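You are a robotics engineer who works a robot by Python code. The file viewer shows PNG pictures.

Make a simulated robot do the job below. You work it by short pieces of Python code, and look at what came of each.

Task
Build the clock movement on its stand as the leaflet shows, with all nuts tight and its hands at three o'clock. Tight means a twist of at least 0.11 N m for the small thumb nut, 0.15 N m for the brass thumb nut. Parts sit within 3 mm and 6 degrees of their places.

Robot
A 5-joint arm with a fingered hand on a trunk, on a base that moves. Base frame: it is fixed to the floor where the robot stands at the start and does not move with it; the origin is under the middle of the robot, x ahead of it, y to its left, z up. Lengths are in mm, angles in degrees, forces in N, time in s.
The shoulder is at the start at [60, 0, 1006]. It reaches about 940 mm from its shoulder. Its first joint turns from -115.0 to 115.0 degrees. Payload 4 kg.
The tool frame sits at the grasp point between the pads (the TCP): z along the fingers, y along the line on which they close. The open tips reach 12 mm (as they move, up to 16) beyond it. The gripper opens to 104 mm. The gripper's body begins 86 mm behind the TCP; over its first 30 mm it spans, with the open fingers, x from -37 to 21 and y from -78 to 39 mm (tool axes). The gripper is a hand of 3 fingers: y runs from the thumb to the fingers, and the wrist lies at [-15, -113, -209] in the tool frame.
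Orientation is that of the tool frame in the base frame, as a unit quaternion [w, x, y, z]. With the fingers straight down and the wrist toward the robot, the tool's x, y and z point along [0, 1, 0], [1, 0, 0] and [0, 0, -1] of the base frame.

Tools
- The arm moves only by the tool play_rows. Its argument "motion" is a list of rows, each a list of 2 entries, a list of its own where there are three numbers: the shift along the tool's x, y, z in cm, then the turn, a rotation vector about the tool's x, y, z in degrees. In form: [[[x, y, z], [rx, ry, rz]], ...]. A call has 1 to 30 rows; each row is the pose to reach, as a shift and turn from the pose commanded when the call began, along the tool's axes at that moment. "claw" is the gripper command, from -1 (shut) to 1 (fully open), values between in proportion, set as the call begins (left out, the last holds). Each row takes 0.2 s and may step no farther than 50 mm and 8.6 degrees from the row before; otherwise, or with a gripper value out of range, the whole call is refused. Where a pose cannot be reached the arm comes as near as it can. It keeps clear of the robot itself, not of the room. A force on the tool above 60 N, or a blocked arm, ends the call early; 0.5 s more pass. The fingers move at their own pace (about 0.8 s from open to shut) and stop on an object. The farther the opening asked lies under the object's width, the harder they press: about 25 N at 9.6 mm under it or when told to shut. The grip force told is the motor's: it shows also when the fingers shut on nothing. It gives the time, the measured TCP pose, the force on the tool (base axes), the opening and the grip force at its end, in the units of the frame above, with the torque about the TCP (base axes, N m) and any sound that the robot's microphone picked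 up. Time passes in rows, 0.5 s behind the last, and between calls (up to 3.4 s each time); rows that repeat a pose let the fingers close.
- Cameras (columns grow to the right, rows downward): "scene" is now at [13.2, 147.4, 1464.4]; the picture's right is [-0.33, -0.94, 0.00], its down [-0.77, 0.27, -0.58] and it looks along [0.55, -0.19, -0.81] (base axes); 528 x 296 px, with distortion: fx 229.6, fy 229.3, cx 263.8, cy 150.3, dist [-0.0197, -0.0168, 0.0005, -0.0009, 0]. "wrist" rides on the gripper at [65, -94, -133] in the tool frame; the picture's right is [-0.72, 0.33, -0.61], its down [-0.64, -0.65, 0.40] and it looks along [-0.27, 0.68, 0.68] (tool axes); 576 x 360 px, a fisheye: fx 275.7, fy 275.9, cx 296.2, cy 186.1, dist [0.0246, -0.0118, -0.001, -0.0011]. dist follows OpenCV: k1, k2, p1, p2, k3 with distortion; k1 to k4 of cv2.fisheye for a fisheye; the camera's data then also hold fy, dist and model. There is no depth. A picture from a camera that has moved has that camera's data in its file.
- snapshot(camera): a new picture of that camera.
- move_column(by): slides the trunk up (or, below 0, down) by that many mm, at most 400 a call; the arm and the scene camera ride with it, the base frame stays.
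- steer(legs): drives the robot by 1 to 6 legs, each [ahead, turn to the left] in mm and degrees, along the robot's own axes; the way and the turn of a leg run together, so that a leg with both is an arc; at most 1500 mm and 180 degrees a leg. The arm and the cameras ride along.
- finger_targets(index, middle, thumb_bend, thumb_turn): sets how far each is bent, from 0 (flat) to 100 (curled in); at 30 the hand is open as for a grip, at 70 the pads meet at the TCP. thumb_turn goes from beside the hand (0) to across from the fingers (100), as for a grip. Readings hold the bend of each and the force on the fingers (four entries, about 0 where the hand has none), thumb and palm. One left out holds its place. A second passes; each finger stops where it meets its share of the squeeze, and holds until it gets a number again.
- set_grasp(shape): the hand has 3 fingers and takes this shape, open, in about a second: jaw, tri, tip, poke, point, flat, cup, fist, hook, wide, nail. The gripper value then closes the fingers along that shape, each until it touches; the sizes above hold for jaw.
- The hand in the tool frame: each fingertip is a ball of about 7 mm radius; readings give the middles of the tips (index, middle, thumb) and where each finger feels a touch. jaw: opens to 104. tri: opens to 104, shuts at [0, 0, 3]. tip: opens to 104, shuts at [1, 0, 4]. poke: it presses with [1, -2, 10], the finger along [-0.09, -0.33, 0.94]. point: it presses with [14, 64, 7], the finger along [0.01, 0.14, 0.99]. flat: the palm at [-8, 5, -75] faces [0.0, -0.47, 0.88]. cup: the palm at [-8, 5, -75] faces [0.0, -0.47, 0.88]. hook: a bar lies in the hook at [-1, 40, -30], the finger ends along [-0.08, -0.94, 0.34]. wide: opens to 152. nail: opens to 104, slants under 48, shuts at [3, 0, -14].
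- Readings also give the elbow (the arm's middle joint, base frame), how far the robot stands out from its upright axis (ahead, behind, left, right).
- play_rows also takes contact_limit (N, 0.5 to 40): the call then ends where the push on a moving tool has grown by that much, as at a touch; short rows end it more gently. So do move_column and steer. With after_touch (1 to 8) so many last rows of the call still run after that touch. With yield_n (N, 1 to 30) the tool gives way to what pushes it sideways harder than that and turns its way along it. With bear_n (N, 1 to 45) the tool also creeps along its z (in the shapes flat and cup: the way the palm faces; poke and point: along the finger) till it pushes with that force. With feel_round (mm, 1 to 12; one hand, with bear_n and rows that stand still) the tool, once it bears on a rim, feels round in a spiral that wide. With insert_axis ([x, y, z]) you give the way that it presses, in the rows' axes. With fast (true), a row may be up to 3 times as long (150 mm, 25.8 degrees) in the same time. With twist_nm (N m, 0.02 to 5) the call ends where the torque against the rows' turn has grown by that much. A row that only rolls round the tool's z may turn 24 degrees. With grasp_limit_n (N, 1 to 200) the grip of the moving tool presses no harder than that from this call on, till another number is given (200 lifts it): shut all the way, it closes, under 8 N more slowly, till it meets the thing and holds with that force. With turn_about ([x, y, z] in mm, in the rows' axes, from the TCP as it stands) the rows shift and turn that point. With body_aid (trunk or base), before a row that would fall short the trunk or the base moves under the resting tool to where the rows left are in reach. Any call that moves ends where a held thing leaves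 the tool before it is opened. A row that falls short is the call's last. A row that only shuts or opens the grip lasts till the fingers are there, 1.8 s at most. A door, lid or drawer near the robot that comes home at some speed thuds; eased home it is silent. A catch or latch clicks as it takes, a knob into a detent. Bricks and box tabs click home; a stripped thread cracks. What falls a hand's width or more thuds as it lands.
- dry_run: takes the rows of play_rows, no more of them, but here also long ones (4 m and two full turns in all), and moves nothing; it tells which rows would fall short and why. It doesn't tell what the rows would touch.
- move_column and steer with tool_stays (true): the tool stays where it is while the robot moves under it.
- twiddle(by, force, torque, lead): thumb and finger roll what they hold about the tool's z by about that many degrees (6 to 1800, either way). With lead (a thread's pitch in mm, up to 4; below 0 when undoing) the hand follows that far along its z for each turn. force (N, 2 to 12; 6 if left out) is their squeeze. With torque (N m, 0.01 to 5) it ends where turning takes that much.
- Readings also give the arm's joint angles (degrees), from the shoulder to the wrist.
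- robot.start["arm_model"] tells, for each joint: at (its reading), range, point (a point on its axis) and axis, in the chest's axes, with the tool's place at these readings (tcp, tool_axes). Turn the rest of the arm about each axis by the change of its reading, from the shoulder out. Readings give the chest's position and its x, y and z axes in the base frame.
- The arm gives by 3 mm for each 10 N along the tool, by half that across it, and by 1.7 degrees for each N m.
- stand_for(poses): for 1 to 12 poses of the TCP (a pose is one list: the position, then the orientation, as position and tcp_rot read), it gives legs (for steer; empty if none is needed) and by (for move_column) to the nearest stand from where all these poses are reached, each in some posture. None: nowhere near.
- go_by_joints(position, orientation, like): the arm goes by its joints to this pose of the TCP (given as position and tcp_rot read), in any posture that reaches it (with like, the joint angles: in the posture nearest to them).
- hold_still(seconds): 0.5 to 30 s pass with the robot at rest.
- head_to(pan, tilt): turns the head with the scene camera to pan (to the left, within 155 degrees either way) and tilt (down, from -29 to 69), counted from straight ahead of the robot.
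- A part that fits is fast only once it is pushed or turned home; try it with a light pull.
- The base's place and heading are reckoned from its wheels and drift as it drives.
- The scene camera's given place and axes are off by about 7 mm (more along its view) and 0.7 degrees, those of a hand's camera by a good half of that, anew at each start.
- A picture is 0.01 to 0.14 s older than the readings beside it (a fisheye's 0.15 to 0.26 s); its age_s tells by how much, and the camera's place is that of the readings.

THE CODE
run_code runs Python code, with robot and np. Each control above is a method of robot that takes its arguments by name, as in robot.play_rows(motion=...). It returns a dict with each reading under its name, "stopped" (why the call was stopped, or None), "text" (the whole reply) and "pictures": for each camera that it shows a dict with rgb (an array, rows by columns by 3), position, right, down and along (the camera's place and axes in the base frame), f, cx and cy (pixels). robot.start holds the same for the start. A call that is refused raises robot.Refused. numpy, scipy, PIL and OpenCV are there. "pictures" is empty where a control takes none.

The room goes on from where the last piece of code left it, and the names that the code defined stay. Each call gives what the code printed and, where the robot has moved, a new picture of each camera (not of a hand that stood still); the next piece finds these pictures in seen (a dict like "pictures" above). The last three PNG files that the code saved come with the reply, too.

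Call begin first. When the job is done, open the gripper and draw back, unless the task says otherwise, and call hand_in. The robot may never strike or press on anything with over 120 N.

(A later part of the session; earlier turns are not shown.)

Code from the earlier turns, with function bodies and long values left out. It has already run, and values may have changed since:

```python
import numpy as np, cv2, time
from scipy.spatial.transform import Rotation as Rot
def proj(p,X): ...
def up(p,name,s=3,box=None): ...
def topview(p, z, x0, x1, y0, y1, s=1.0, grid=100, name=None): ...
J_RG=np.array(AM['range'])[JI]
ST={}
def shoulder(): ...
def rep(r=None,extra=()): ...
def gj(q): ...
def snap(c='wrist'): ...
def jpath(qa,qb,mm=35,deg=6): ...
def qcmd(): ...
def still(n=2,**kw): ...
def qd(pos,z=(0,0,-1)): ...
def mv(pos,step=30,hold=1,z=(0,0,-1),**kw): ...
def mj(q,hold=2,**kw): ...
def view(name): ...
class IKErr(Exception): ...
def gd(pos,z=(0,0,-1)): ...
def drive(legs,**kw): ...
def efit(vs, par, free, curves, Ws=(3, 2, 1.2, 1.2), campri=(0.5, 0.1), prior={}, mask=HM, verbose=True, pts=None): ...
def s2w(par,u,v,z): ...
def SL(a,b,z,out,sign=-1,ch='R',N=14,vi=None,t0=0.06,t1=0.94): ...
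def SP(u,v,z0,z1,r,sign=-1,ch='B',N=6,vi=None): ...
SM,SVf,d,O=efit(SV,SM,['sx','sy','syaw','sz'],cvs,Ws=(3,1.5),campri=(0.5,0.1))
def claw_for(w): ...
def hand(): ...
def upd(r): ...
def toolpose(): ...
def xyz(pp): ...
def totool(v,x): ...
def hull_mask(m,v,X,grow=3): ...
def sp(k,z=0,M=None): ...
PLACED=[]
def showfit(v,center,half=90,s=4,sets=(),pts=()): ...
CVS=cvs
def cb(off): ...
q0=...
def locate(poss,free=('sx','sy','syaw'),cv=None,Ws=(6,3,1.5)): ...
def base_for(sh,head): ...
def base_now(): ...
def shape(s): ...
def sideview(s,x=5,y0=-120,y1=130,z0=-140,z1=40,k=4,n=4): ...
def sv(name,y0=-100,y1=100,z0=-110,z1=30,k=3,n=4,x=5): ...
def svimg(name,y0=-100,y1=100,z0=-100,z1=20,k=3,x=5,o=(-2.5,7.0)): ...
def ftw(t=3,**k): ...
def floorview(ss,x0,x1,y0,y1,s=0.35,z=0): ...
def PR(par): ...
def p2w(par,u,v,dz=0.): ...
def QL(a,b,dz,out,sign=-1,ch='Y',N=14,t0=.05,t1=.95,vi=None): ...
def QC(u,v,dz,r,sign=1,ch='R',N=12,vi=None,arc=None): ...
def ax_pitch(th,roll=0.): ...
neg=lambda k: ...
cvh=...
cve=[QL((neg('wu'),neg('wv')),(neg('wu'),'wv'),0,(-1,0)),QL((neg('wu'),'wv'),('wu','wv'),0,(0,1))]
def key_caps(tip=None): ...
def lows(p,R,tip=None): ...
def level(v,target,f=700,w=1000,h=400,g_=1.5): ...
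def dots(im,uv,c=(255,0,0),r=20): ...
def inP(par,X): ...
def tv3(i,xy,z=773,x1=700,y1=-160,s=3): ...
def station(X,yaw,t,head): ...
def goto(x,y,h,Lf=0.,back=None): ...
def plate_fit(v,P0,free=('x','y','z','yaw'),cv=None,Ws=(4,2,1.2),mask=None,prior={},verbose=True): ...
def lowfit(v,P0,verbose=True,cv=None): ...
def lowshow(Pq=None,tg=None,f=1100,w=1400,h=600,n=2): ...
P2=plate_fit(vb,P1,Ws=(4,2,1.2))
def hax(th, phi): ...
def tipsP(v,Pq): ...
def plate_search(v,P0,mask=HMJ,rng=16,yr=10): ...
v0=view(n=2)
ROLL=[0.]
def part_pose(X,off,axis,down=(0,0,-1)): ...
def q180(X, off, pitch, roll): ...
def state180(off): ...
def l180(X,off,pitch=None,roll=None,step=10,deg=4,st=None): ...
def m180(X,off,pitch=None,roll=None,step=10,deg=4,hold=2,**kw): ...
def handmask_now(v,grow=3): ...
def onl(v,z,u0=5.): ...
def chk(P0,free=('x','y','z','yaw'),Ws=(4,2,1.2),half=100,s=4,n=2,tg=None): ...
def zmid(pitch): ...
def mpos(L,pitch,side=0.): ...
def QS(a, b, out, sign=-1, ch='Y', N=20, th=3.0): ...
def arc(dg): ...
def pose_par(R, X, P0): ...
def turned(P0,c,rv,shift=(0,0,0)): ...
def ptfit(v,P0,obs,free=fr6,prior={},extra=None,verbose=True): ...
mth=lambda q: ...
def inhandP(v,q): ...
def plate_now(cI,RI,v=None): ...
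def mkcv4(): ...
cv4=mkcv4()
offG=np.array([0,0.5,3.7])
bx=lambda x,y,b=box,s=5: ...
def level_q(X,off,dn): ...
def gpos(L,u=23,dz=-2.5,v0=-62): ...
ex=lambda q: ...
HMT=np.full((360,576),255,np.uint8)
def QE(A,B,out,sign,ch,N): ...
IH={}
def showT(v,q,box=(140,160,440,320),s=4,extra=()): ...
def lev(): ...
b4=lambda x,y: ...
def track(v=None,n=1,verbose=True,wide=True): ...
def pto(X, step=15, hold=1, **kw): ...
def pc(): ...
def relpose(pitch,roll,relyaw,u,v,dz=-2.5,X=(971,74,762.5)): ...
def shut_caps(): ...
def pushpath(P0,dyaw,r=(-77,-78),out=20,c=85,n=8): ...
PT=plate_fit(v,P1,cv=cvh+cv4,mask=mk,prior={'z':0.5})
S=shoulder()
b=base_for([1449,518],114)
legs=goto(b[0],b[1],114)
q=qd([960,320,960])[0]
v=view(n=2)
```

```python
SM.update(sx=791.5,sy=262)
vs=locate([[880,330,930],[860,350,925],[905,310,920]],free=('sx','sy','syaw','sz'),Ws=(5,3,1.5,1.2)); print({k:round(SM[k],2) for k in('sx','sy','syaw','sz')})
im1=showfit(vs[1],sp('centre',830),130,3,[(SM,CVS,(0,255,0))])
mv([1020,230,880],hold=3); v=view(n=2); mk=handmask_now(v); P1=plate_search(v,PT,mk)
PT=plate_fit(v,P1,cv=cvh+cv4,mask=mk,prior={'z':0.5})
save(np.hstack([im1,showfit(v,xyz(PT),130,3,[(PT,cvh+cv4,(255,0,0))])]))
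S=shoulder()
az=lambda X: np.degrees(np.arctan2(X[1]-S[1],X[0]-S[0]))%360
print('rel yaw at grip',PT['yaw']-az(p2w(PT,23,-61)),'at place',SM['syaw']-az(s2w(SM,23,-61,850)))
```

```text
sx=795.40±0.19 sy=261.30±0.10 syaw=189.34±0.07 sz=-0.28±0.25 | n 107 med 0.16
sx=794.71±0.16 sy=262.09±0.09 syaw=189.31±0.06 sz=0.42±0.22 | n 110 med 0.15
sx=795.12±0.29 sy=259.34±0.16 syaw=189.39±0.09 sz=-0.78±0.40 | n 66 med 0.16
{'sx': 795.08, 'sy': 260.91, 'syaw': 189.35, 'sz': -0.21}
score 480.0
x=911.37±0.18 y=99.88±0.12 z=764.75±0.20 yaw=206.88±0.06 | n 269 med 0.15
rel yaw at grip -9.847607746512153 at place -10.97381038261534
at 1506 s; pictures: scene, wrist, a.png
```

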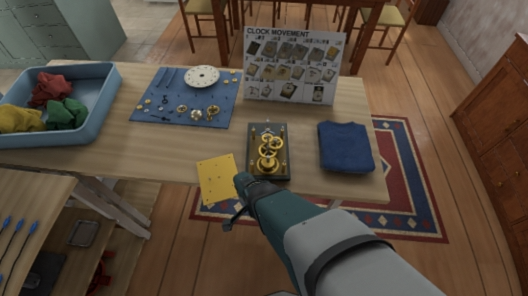

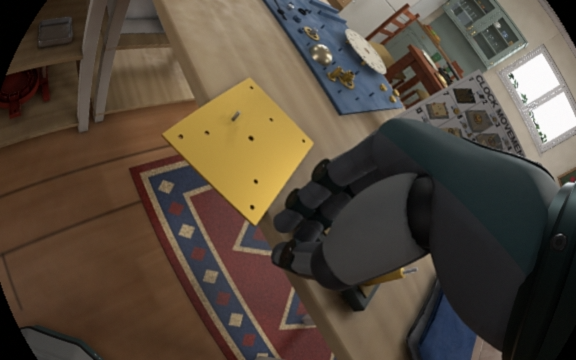

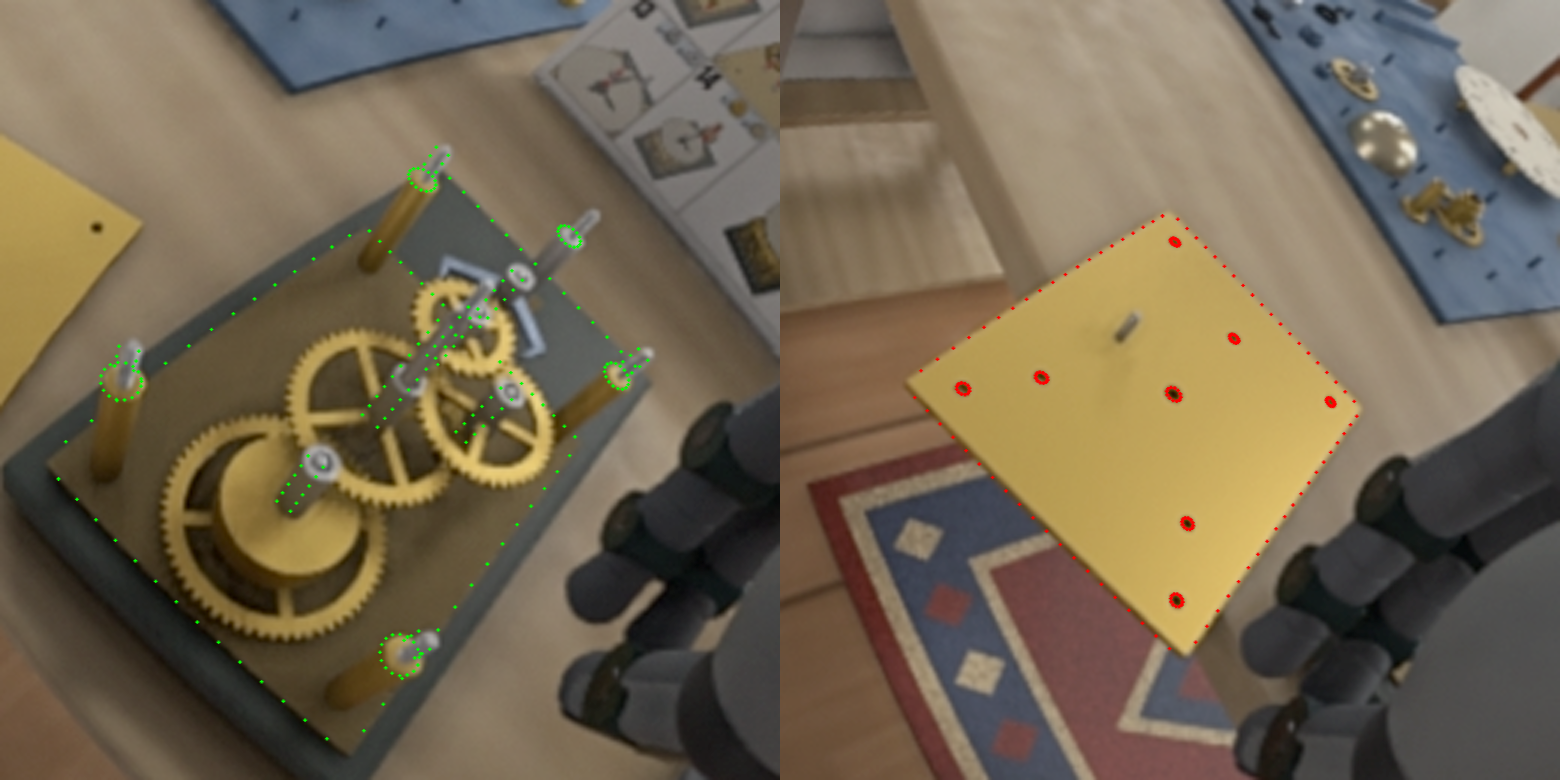

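```python
mv([1060,330,960],hold=1)
q=q180([1020,350,930],offG,15,-163); print(qcmd(),q); mj(q); ROLL[0]=-160
gj(q); ST['cmd_lost']=False
Xp=s2w(SM,23,-61,905); r=m180(Xp,offG,15,-163,step=20,hold=3,contact_limit=5); rep()
v=view(n=3); vS=v; sc=snap('scene')
save(showfit(v,sp('centre',850),150,3,[(SM,CVS,(0,255,0))])); print(v['position'],inP(dict(x=SM['sx'],y=SM['sy'],z=907,yaw=SM['syaw']),v['position']))
```

```text
Traceback (most recent call last):
  File "code207", line 2, in <module>
    q=q180([1020,350,930],offG,15,-163); print(qcmd(),q); mj(q); ROLL[0]=-160
IKErr: [1020.  350.  930.] [ -89.33   35.86  146.5   -79.26 -163.  ]
at 1508 s; pictures: scene, wrist
```

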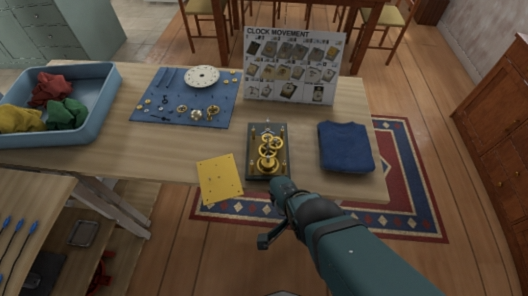

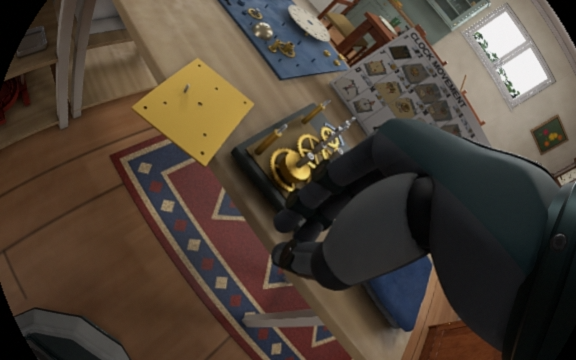

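```python
q=q180([900,310,1010],offG,15,-163); print(qcmd(),q)
ps=jpath(qcmd(),q); print('min z',min(p[2] for p,R in ps), min((p+R@CP)[2] for p,R in ps))
mj(q); ROLL[0]=-160
gj(q); ST['cmd_lost']=False
Xp=s2w(SM,23,-61,905); r=m180(Xp,offG,15,-163,step=20,hold=3,contact_limit=5); rep()
v=view(n=3); vS=v; sc=snap('scene')
save(showfit(v,sp('centre',850),150,3,[(SM,CVS,(0,255,0))])); print(v['position'],inP(dict(x=SM['sx'],y=SM['sy'],z=907,yaw=SM['syaw']),v['position']))
```

```text
[-88.81  -1.79 134.47  10.32   0.02] [ -88.32   20.89  133.54  -49.45 -163.  ]
min z 950.2277827979561 990.3349482956467
pos [856.4 294.8 904. ] z [-0.92 -0.2   0.35] yawY -126.1 F [0.1, -1.7, 0.2] M [0.03, 0.01, 0.0] w 5.4 gf 0.1 stop: None
[978.97 411.93 921.07] [ 119.15 -205.98   14.07]
at 1520 s; pictures: scene, wrist, a.png
```

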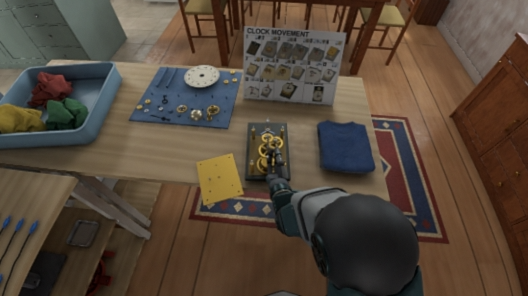

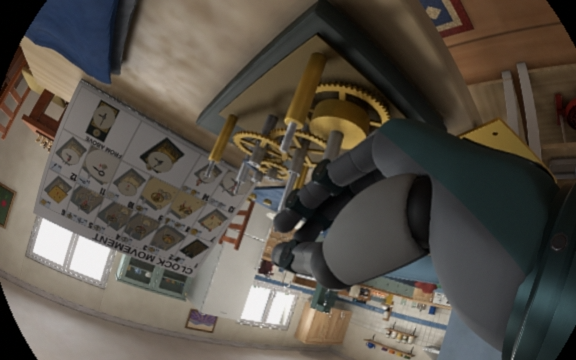

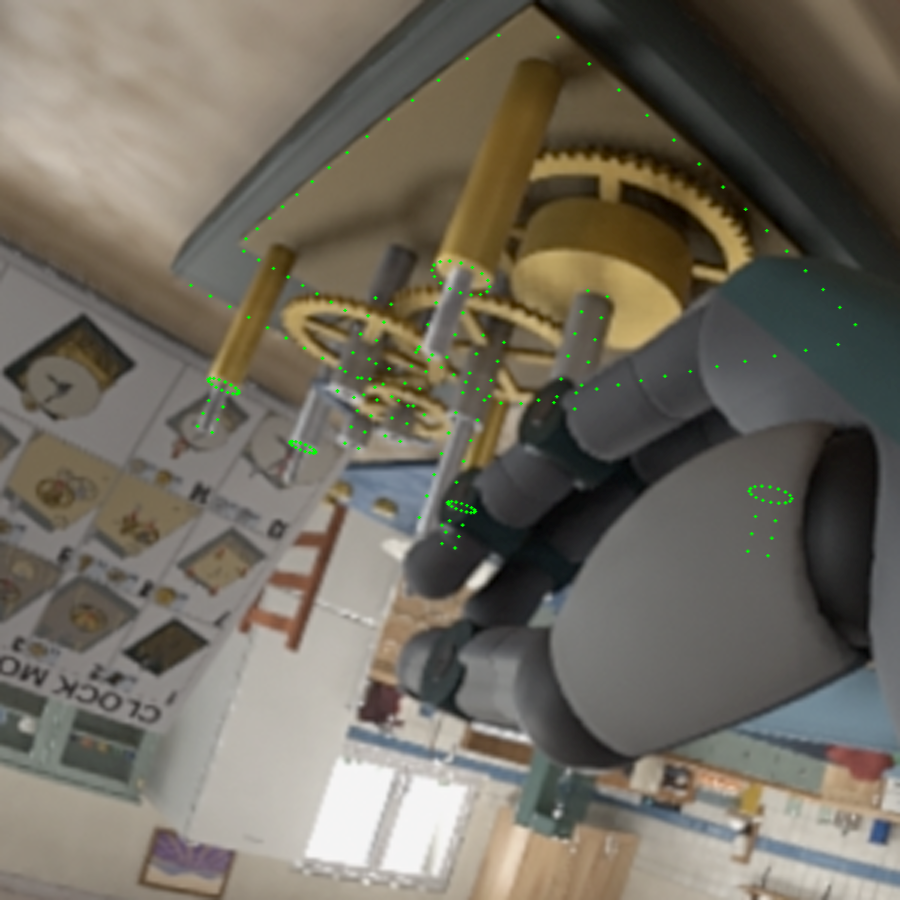

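```python
CV180=[SL((70,-90),(70,90),787,(1,0),-1,'R',24),SL((70,-90),(0,-90),787,(0,-1),-1,'R',14)]
CV180+=SP(55,-75,795,838,'rp',-1,'Y',12)+SP(55,75,795,838,'rp',-1,'Y',10)+SP(55,-75,846,857,'rs',0,'B',6)+SP(55,75,846,857,'rs',0,'B',5)+SP(0,0,846,872,'rc',0,'B',8)+SP(0,-46,814,828,6,-1,'B',6)
SM['rp']=6.
mk=handmask_now(vS)
M,_,_,O=efit([vS],SM,['sx','sy','syaw','sz','rp','rs'],CV180,Ws=(3,1.5,1.2),campri=None,prior={'sz':0.6,'syaw':0.15},mask=mk)
print([len(o[2]) for o in O])
im,to,back=level(vS,s2w(SM,35,-30,855),f=1500,w=1500,h=700)
for c in CV180: dots(im,to(c[0](M,vS)[0]),(0,255,0),22)
dots(im,to(s2w(M,[55,55,0,0,0,0],[-75,75,0,0,0,126],[861,861,898,878,883,856])),(255,0,0),30)
save(im)
```

```text
sx=796.91±0.41 sy=262.17±0.24 syaw=189.32±0.05 sz=-0.29±0.49 rp=5.82±0.08 rs=2.70±0.11 | n 105 med 0.17
[24, 13, 12, 6, 10, 10, 6, 4, 5, 5, 6, 4]
at 1520 s; pictures: a.png
```

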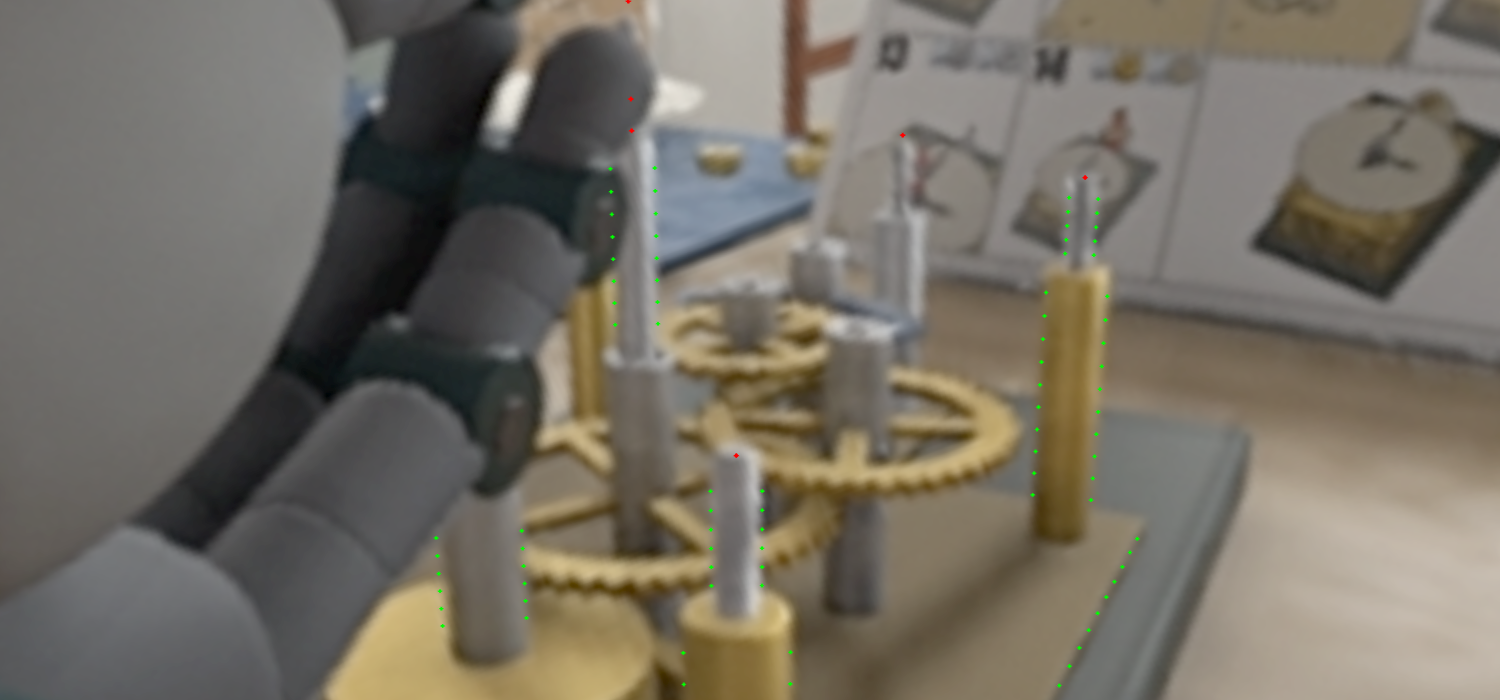

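```python
M180=dict(M)
m180(s2w(SM,23,-80,945),offG,15,-163,step=20,hold=0)
def gpos2(u,v,dz=-2.5,L=0):
    X=p2w(dict(PT,z=765.),u,v,dz); d=X-shoulder(); d[2]=0; return X-d/np.linalg.norm(d)*L
G=gpos2(25,-61,L=50); print(G)
m180(np.r_[G[:2],945],offG,20,-160,step=25,hold=0,claw=claw_for(26))
m180(G+[0,0,30],offG,55,-168,step=20,hold=3,contact_limit=6); rep()
v=view(n=2); mk=handmask_now(v)
P2=plate_fit(v,PT,cv=cvh+cve,mask=mk,prior={'z':0.5})
im=topview(v,761,840,1040,40,260,4,50); 
save(np.hstack([cv2.resize(showfit(v,xyz(PT),170,3,[(P2,cvh+cve,(255,0,0))]),(800,800)),gain(im,1.3)]))
```

```text
[994.64 179.53 762.5 ]
  extra: {'out of reach, approached as far as the arm can': "row 7 (row 7: the arm would meet the robot's body; short by 13.0 mm and 1.0 degrees)"}
  OFF from cmd [-8.66 11.64 -2.4 ]
Traceback (most recent call last):
  File "code210", line 6, in <module>
    m180(np.r_[G[:2],945],offG,20,-160,step=25,hold=0,claw=claw_for(26))
    ~~~~^^^^^^^^^^^^^^^^^^^^^^^^^^^^^^^^^^^^^^^^^^^^^^^^^^^^^^^^^^^^^^^^
IKErr: fell short
at 1523 s; pictures: scene, wrist
```

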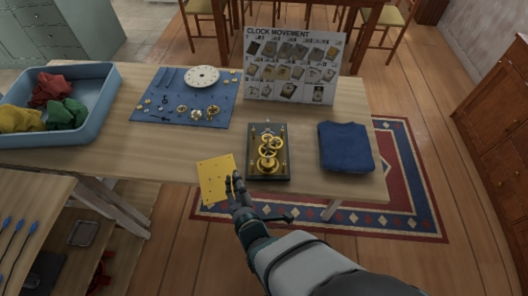

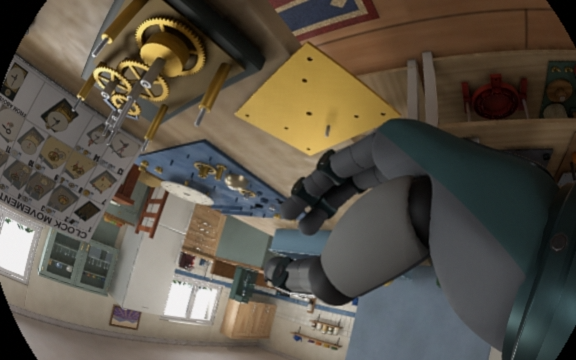

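```python
(bx,by),bh=base_now(); H=140; b=base_for([1445,513.5],H); d=np.array(b)-[bx,by]
A=np.array([[np.cos(np.radians(bh)),np.cos(np.radians(H))],[np.sin(np.radians(bh)),np.sin(np.radians(H))]]); a_,b_=np.linalg.solve(A,d); print(a_,b_)
gj(q180([930,290,990],offG,20,-160)); ST['cmd_lost']=False
drive([[a_,0],[0,H-bh],[b_,0]])
upd(robot.head_to(pan=55,tilt=58))
gj(qcmd()); ST['cmd_lost']=False
m180(s2w(SM,23,-80,960),offG,15,-163,step=25,hold=0)
r=m180(s2w(M180,25,-61,905),offG,15,-163,step=20,hold=3,contact_limit=5); rep()
v=view(n=3); vS=v; mk=handmask_now(vS)
M,_,_,O=efit([vS],M180,['sx','sy','syaw','sz'],CV180,Ws=(8,5,3,1.5,1.2),campri=None,prior={'sz':0.6,'syaw':1},mask=mk)
save(showfit(v,sp('centre',850),170,3,[(M,CV180,(0,255,0))]))
```

```text
60.58664941313466 -60.58412821937531
base [1491.6, 472.6, 139.4] shoulder [1444.66  513.76 1041.9 ]
pos [856.3 297.  903.1] z [-0.92 -0.19  0.35] yawY -126.5 F [-1.2, 0.5, 1.2] M [0.0, -0.01, -0.01] w 27.4 gf 0.1 stop: None
sx=796.38±0.48 sy=261.09±0.27 syaw=189.41±0.06 sz=-0.01±0.54 | n 96 med 0.18
at 1536 s; pictures: scene, wrist, a.png
```

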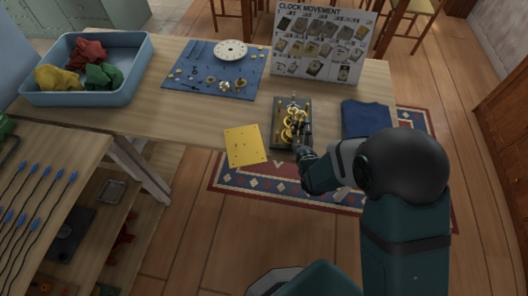

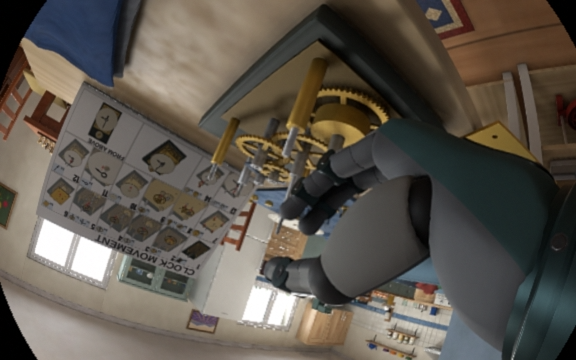

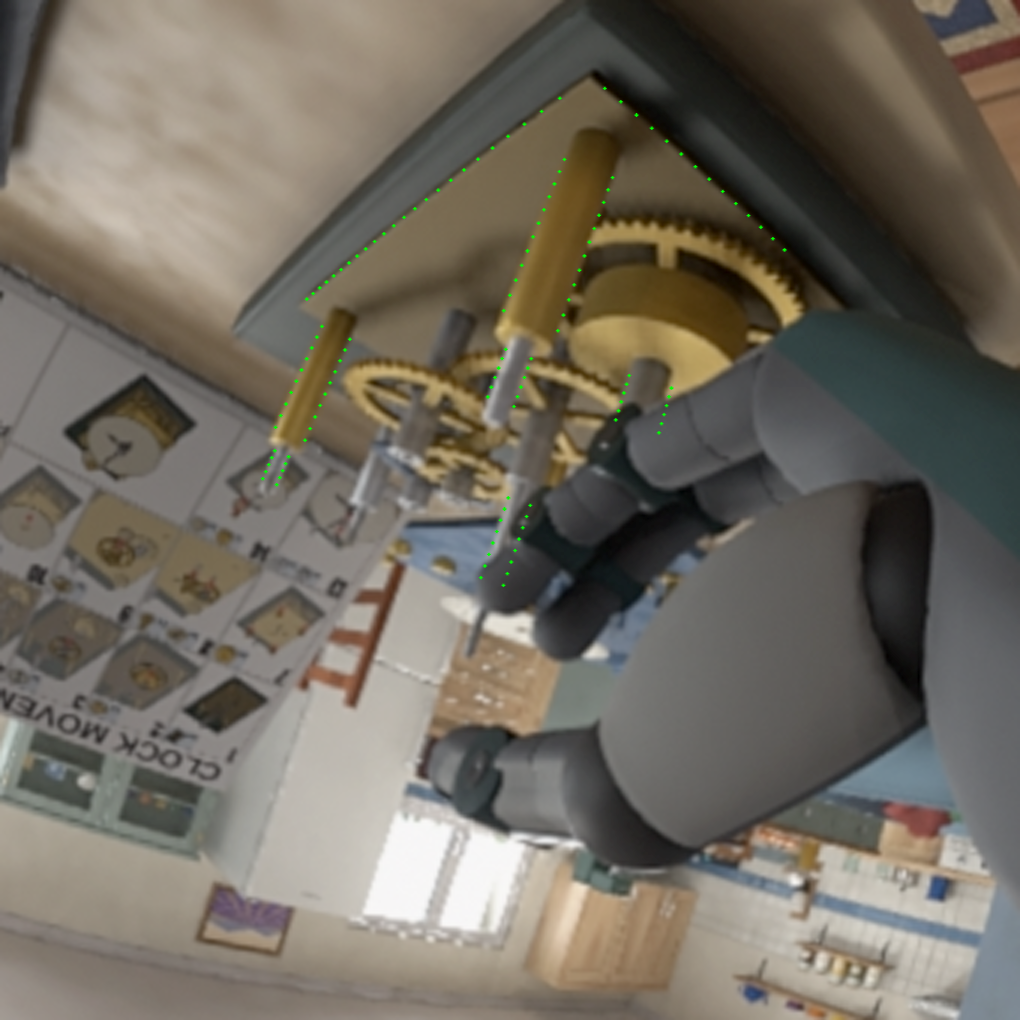

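```python
M180=dict(M); SM.update(sx=794.8,sy=260.0,syaw=189.4)
m180(s2w(SM,23,-80,945),offG,15,-163,step=20,hold=0)
G=gpos2(25,-61,L=50); print(G)
m180(np.r_[G[:2],945],offG,20,-160,step=25,hold=0)
m180(G+[0,0,35],offG,55,-168,step=20,hold=3); rep()
v=view(n=2); mk=handmask_now(v)
P2=plate_fit(v,PT,cv=cvh+cve,mask=mk,prior={'z':0.5})
im=topview(v,761,840,1040,40,260,4,50); 
save(np.hstack([cv2.resize(showfit(v,xyz(PT),170,3,[(P2,cvh+cve,(255,0,0))]),(800,800)),gain(im,1.3)]))
```

```text
[994.61 179.57 762.5 ]
pos [998.2 179.9 799.9] z [-0.81 -0.49 -0.32] yawY 9.1 F [-0.6, 0.0, 0.5] M [-0.01, 0.0, -0.03] w 27.4 gf 0.0 stop: None
x=910.88±0.22 y=101.04±0.27 z=765.24±0.22 yaw=207.02±0.09 | n 96 med 0.12
at 1541 s; pictures: scene, wrist, a.png
```

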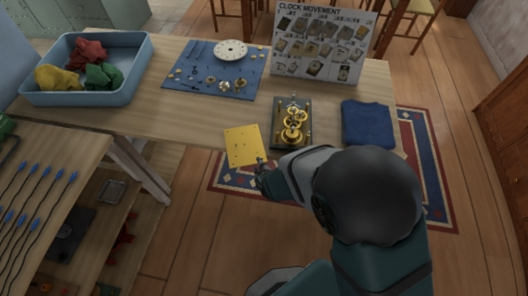

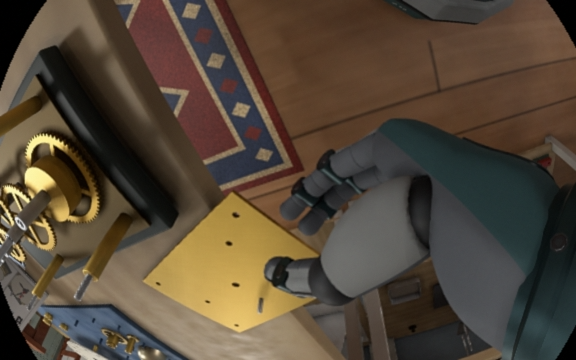

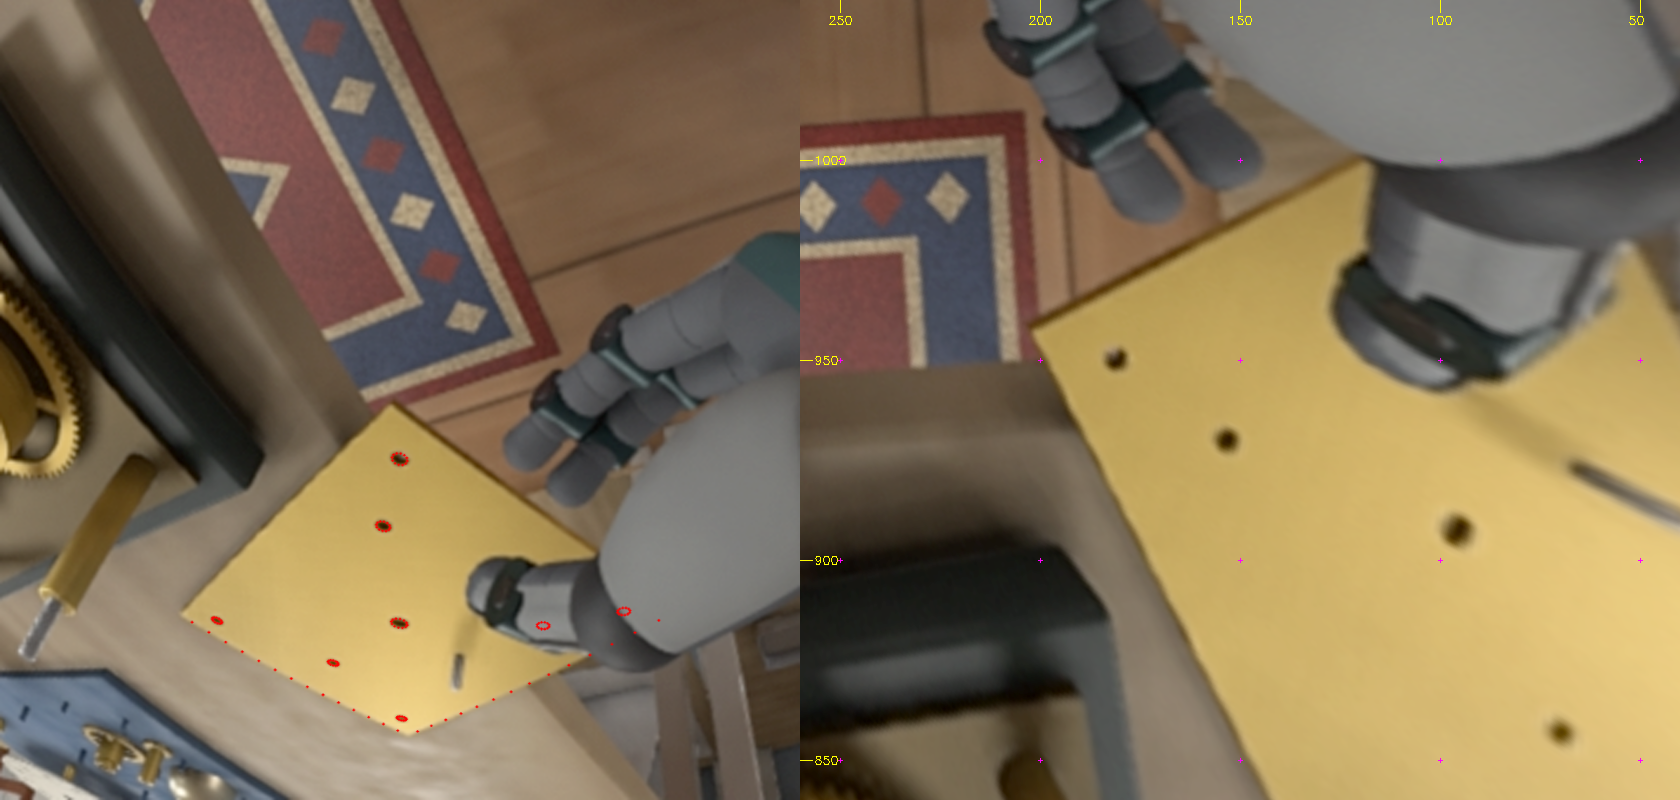

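```python
PT=P2
m180(gpos2(25,-68,L=48),offG,15,-155,step=12,deg=4,hold=1); rep()
r=m180(gpos2(25,-68,L=12),offG,step=6,hold=1,contact_limit=3); rep(); hand()
if not r['stopped']:
    still(2,claw=claw_for(17)); r=m180(gpos2(25,-68),offG,step=3,hold=2,contact_limit=3); rep(); hand()
v=view(n=2); IH['c'],IH['R']=inhandP(v,dict(PT,a=0,b=0)); v,q=track(v,wide=False)
save(showT(v,q))
```

```text
pos [1001.9  184.7  760.9] z [-0.86 -0.39  0.32] yawY -99.9 F [0.6, 0.3, 0.5] M [0.0, 0.02, 0.0] w 27.4 gf 0.1 stop: None
pos [972.7 163.  760.7] z [-0.87 -0.38  0.32] yawY -100.3 F [-0.5, 0.3, 0.6] M [-0.03, 0.05, 0.03] w 27.4 gf 0.0 stop: None
  w 27.4 gf 0.0 ff [0.0, 0.0, 0.0, 0.1, 0.1, 0.0] tips [[9.1, 19.9, 4.0], [-9.2, 20.0, 3.3], [-0.8, -21.4, 3.1]] touch None
pos [962.  154.4 761.5] z [-0.87 -0.38  0.32] yawY -100.3 F [-0.6, 0.4, 0.0] M [-0.05, 0.03, -0.02] w 15.6 gf 0.0 stop: None
  w 15.6 gf 0.0 ff [0.0, 0.1, 0.0, 0.0, 0.0, 0.0] tips [[8.9, 15.3, 4.1], [-8.2, 17.1, 3.1], [1.0, -17.3, 2.6]] touch None
  plate {'x': 910.8, 'y': 98.8, 'z': 764.3, 'yaw': 207.5, 'a': -0.3, 'b': 0.5} pinch [ 26.1 -68.3  -1.7] score 1433 ff [0.0, 0.1] 0.0
at 1548 s; pictures: scene, wrist, a.png
```

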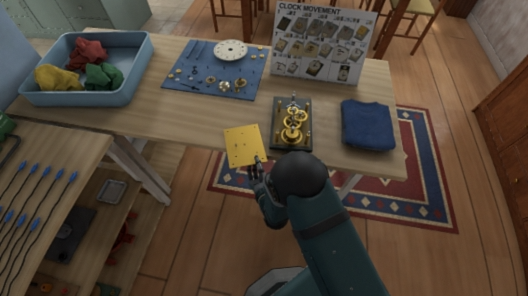

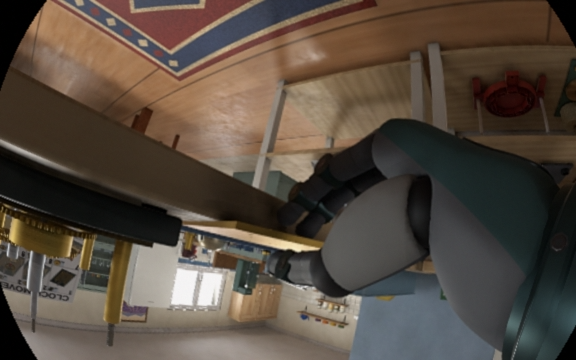

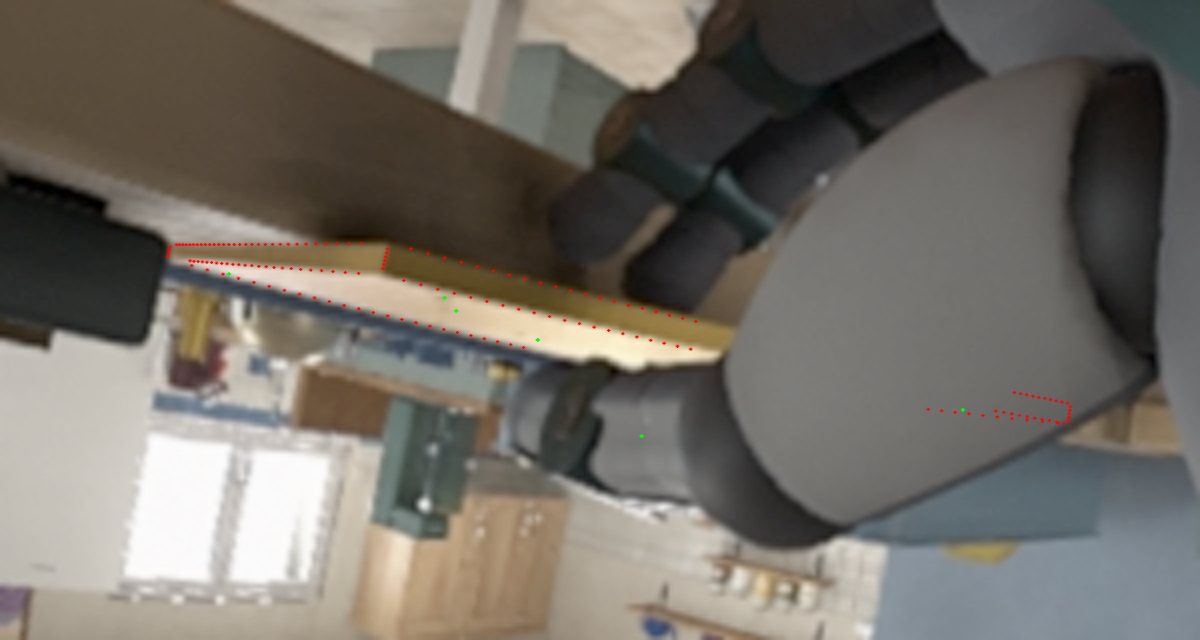

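```python
still(6,claw=-1,grasp_limit_n=8); hand()
c=cb(offG); r=m180(c+[7,1,0],offG,step=2,hold=1); rep(); hand()
still(4,claw=claw_for(17)); hand()
PT['x']+=7; PT['y']+=1
v=view(n=2); IH['c'],IH['R']=inhandP(v,dict(PT,a=0,b=0)); v,q=track(v,wide=False)
save(showT(v,q))
```

```text
w 4.0 gf 8.7 ff [1.7, 9.7, 0.0, 0.1, 6.4, 0.0] tips [[9.3, 5.2, 3.6], [-9.1, 14.0, 5.6], [-1.1, -9.8, 2.7]] touch [[6.3, 0.4, 5.1], [-12.0, 10.6, 11.2], [2.0, -4.3, -1.3]]
pos [969.8 157.  761.2] z [-0.87 -0.39  0.31] yawY -99.2 F [-1.1, -0.1, -0.6] M [0.21, -0.11, -0.06] w 3.4 gf 8.3 stop: None
  w 3.4 gf 8.3 ff [1.5, 8.5, 0.0, 0.0, 6.7, 0.0] tips [[9.2, 6.3, 3.6], [-9.1, 14.0, 5.6], [-0.7, -7.8, 2.8]] touch [[5.8, 1.0, 5.0], [-12.2, 12.5, 11.4], [0.8, -4.6, -0.4]]
  w 18.4 gf 0.0 ff [0.0, 0.2, 0.0, 0.0, 0.1, 0.1] tips [[8.8, 15.7, 4.2], [-8.4, 16.1, 4.0], [-0.4, -15.9, 3.3]] touch None
  plate {'x': 916.2, 'y': 101.9, 'z': 763.9, 'yaw': 205.9, 'a': 0.1, 'b': 0.5} pinch [ 25.9 -69.1  -0.6] score 1474 ff [0.0, 0.2] 0.1
at 1555 s; pictures: scene, wrist, a.png
```

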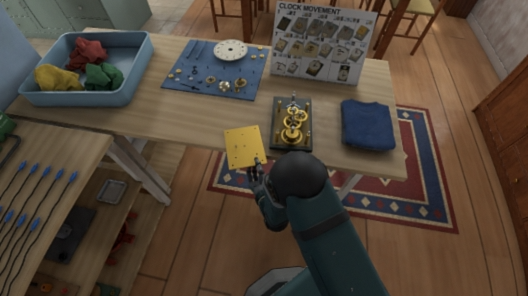

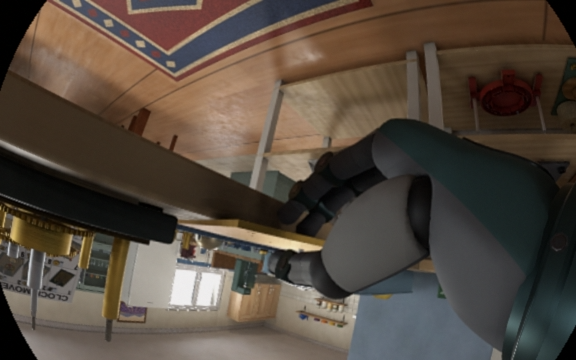

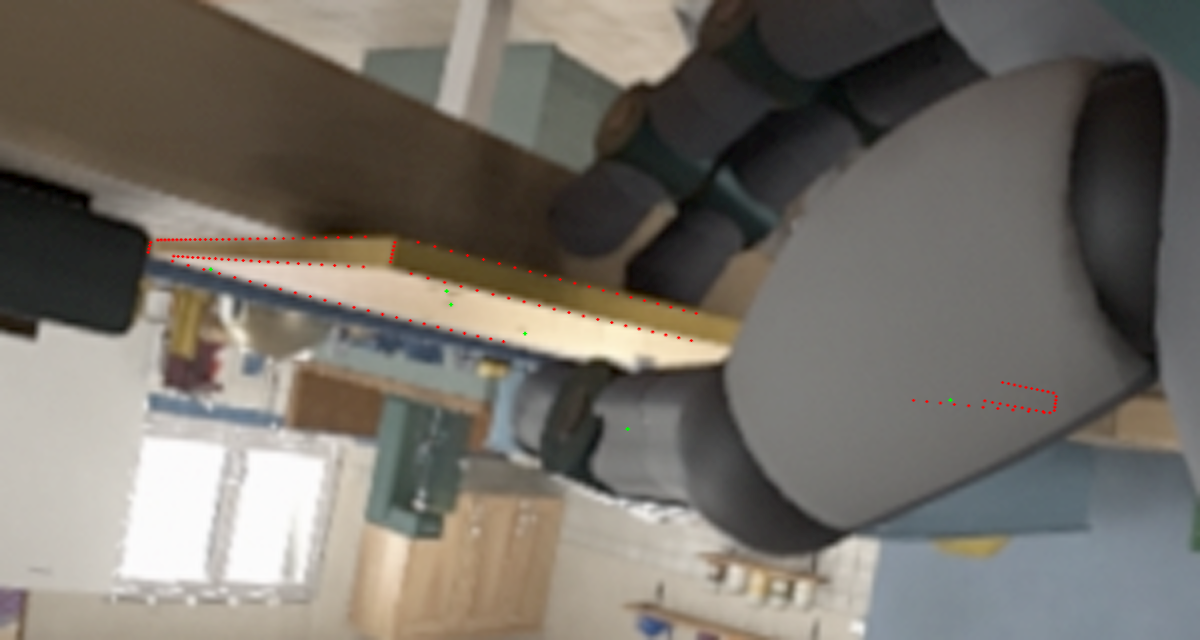

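```python
still(2,claw=claw_for(26)); m180(gpos2(25,-68,L=45),offG,step=10,hold=0)
m180(gpos2(25,-61,L=50)+[0,0,35],offG,55,-168,step=20,hold=3); rep()
v=view(n=2); mk=handmask_now(v)
PT=plate_fit(v,PT,cv=cvh+cve,mask=mk,prior={'z':0.5})
S=shoulder(); print('rel yaw at grip',PT['yaw']-az(p2w(PT,25,-61)),'at place',M180['syaw']-az(s2w(M180,25,-61,850)))
# scene camera: average a few frames and overlay the models
def sview(n=4):
    p=dict(snap('scene')); p['rgb']=np.mean([p['rgb']]+[snap('scene')['rgb'] for i in range(n-1)],0).round().astype(np.uint8); return p
sc0=sview()
box=(205,85,335,185); im=gain(up(sc0,None,9,box),1.3).copy()
for X,c in [(cc[0](PT,sc0)[0],(255,0,0)) for cc in cv4]+[(cc[0](M180,sc0)[0],(0,255,0)) for cc in CVS]: dots(im,(proj(sc0,X)-box[:2]+.5)*9-.5,c,20)
save(im)
```

```text
pos [1004.1  183.8  801.3] z [-0.81 -0.49 -0.32] yawY 9.3 F [0.2, -0.2, -0.2] M [0.0, -0.02, 0.0] w 26.9 gf 0.1 stop: None
x=917.28±0.24 y=102.56±0.31 z=765.29±0.23 yaw=205.93±0.09 | n 94 med 0.11
rel yaw at grip -10.898122856346276 at place -10.800198562412987
at 1560 s; pictures: scene, wrist, a.png
```

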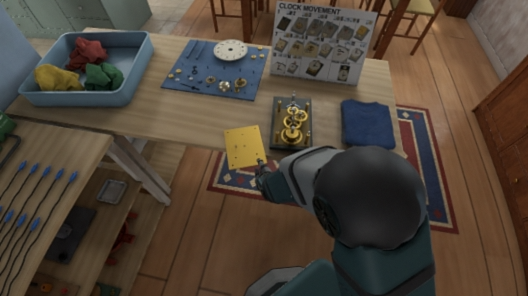

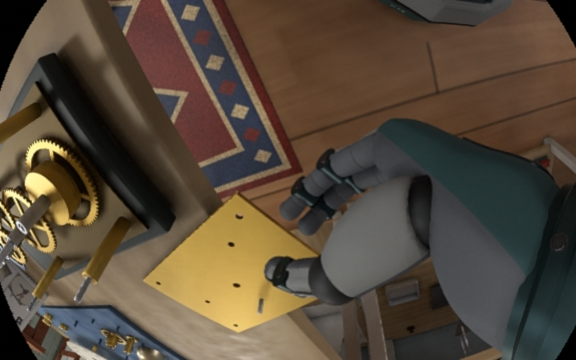

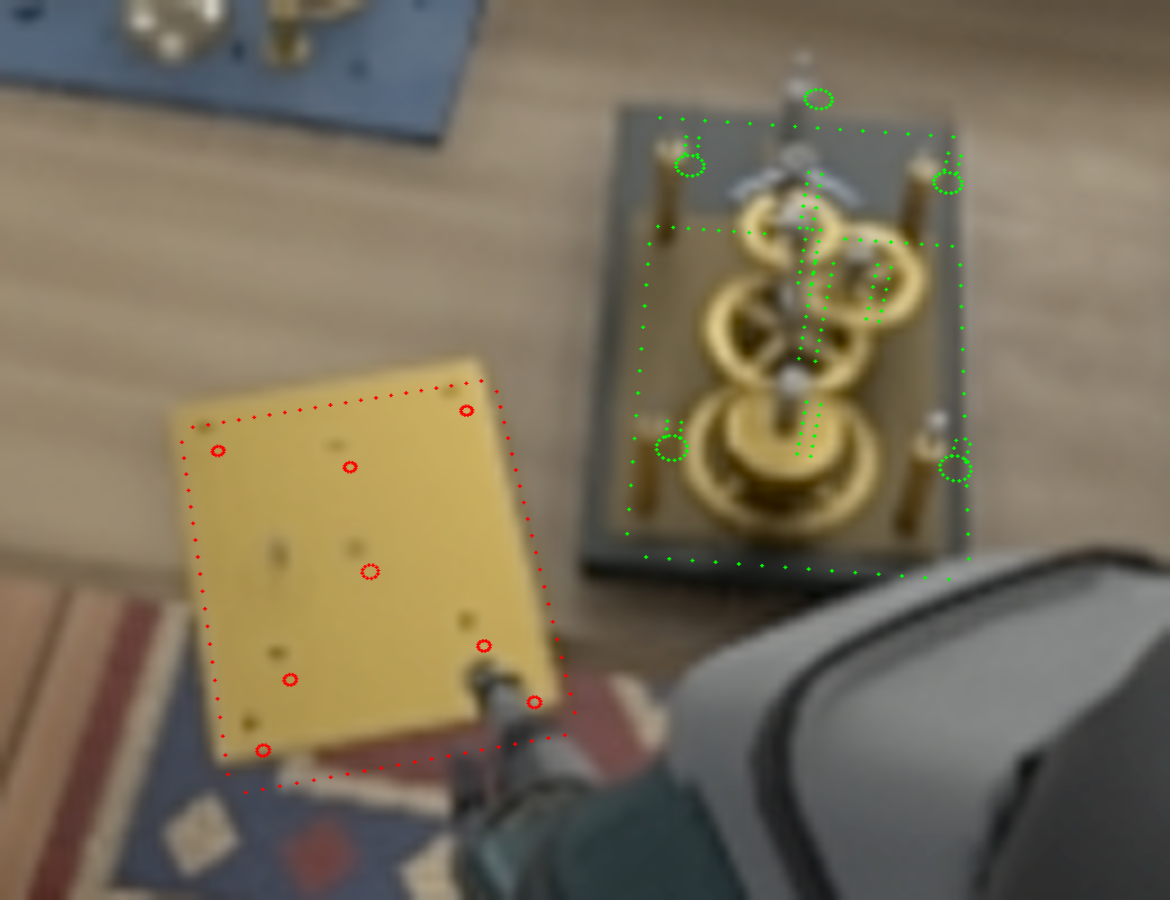

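```python
src='''
def camfix(v,M,curves,mask,Ws=(3,1.5,1.2),campri=(0.8,0.25)):
    _,tv,d,O=efit([v],M,['sz'],curves,Ws=Ws,campri=campri,prior={'sz':0.01},mask=mask,verbose=False)
    dR=Rot.from_rotvec(np.radians(d[0,3:])).as_matrix(); w=dict(tv[0]); w['tool']=(v['tool'][0]+d[0,:3],dR@v['tool'][1]); w['dcam']=d[0]; w['nO']=[len(o[2]) for o in O]; return w
def SPose(z=847.): return dict(x=M180['sx'],y=M180['sy'],z=z,yaw=M180['syaw'])
def pm(wide=False,n=1,fix=True):
    v=view(n=n)
    if fix:
        P0=plate_now(IH['c'],IH['R'],v); m=HMT.copy()
        hull_mask(m,v,p2w(P0,[70,70,-70,-70]*2,[90,-90,90,-90]*2,[2]*4+[-6]*4),2)
        v=camfix(v,M180,CV180,m)
    v,q=track(v,wide=wide,verbose=False)
    e=inP(SPose(),xyz(q)); n_=PR(q)[:,2]@PR(SPose())
    print('  centre u %.1f v %.1f under z %.1f | dyaw %.2f | far end low %.1f right low %.1f | pinch'%(e[0],e[1],q['z']-4,q['yaw']-M180['syaw'],np.degrees(n_[0]),-np.degrees(n_[1])),inP(q,totool(v,offG)).round(1),'ff',ST['finger forces'][:2],ST['finger forces'][4],'F',ST['ft_force'],'t',ST['clock'])
    if fix: print('    dcam',v['dcam'].round(2),v['nO'],[len(o[2]) for o in v['O']])
    return v,q
'''
open('lib38.py','w').write(src); exec(src)
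m180(gpos2(25,-61,L=55),offG,15,-155,step=12,deg=4,hold=1)
r=m180(gpos2(25,-61,L=14),offG,step=6,hold=1,contact_limit=3); hand()
assert not r['stopped']
still(2,claw=claw_for(16)); r=m180(gpos2(25,-61),offG,step=3,hold=2,contact_limit=3); rep(); hand()
assert not r['stopped'] and max(ST['finger forces'])<0.6
v=view(); IH['c'],IH['R']=inhandP(v,dict(PT,a=0,b=0,z=765))
still(8,claw=-1,grasp_limit_n=200); hand()
v0,q0=track(wide=False)
m180(cb(offG)+[0,0,14],offG,15,-161,step=3,hold=2); rep(); hand()
IH['c'],IH['R']=inhandP(dict(tool=toolpose()),dict(q0,z=q0['z']+10))
v,q=track(wide=True); print(lev())
save(np.vstack([showT(v0,q0),showT(v,q)]))
```

```text
w 26.9 gf 0.0 ff [0.0, 0.1, 0.1, 0.0, 0.0, 0.0] tips [[9.1, 19.8, 4.0], [-8.5, 20.0, 3.5], [0.3, -20.7, 2.5]] touch None
pos [965.7 153.6 762. ] z [-0.87 -0.39  0.32] yawY -99.6 F [-0.2, 0.2, -0.5] M [0.03, 0.0, -0.01] w 16.6 gf 0.1 stop: None
  w 16.6 gf 0.1 ff [0.0, 0.7, 0.1, 0.0, 0.0, 0.0] tips [[8.8, 16.0, 3.9], [-8.3, 15.7, 3.9], [0.2, -14.8, 2.8]] touch [None, [-11.2, 9.8, 6.1], None]
Traceback (most recent call last):
  File "code216", line 23, in <module>
    assert not r['stopped'] and max(ST['finger forces'])<0.6
           ^^^^^^^^^^^^^^^^^^^^^^^^^^^^^^^^^^^^^^^^^^^^^^^^^
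AssertionError
at 1568 s; pictures: scene, wrist
```

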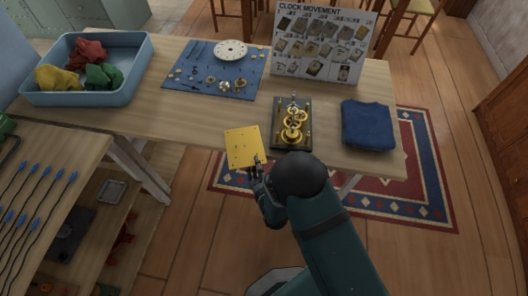

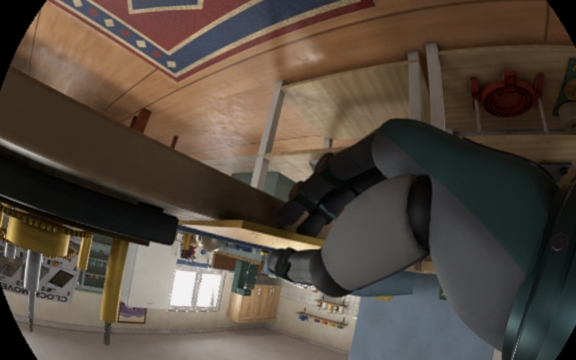

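```python
v=view(); IH['c'],IH['R']=inhandP(v,dict(PT,a=0,b=0,z=765))
still(8,claw=-1,grasp_limit_n=200); hand()
v0,q0=track(wide=False)
m180(cb(offG)+[0,0,14],offG,15,-161,step=3,hold=2); rep(); hand()
IH['c'],IH['R']=inhandP(dict(tool=toolpose()),dict(q0,z=q0['z']+10))
v,q=track(wide=True); print(lev())
save(np.vstack([showT(v0,q0),showT(v,q)]))
```

```text
w 4.2 gf 25.1 ff [10.3, 11.5, 0.1, 0.0, 22.1, 0.1] tips [[9.4, 5.5, 2.4], [-7.6, 14.8, 3.2], [-1.7, -5.2, 2.5]] touch [[8.4, 0.7, 3.6], [-10.4, 13.3, 9.3], [1.0, -0.8, 1.5]]
  plate {'x': 916.9, 'y': 100.2, 'z': 767.7, 'yaw': 209.9, 'a': 0.9, 'b': 1.4} pinch [ 22.1 -64.8  -3.1] score 915 ff [10.3, 11.5] 22.1
pos [966.  153.2 776.1] z [-0.84 -0.43  0.34] yawY -106.3 F [-0.3, 0.3, -8.4] M [0.4, -0.38, 0.03] w 5.4 gf 25.5 stop: None
  w 5.4 gf 25.5 ff [18.4, 14.7, 0.0, 0.1, 25.0, 0.0] tips [[9.0, 6.7, 2.8], [-7.6, 16.0, 3.1], [-0.2, -4.0, 2.4]] touch [[7.0, 4.0, 4.9], [-11.5, 12.7, 10.1], [1.6, 0.0, 0.0]]
  plate {'x': 919.4, 'y': 99.7, 'z': 775.8, 'yaw': 207.3, 'a': 2.8, 'b': -1.9} pinch [ 26.5 -61.7   1.3] score 1614 ff [18.4, 14.7] 25.0
(np.float64(16.04808909023417), np.float64(-157.54276841137863))
at 1573 s; pictures: scene, wrist, a.png
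```

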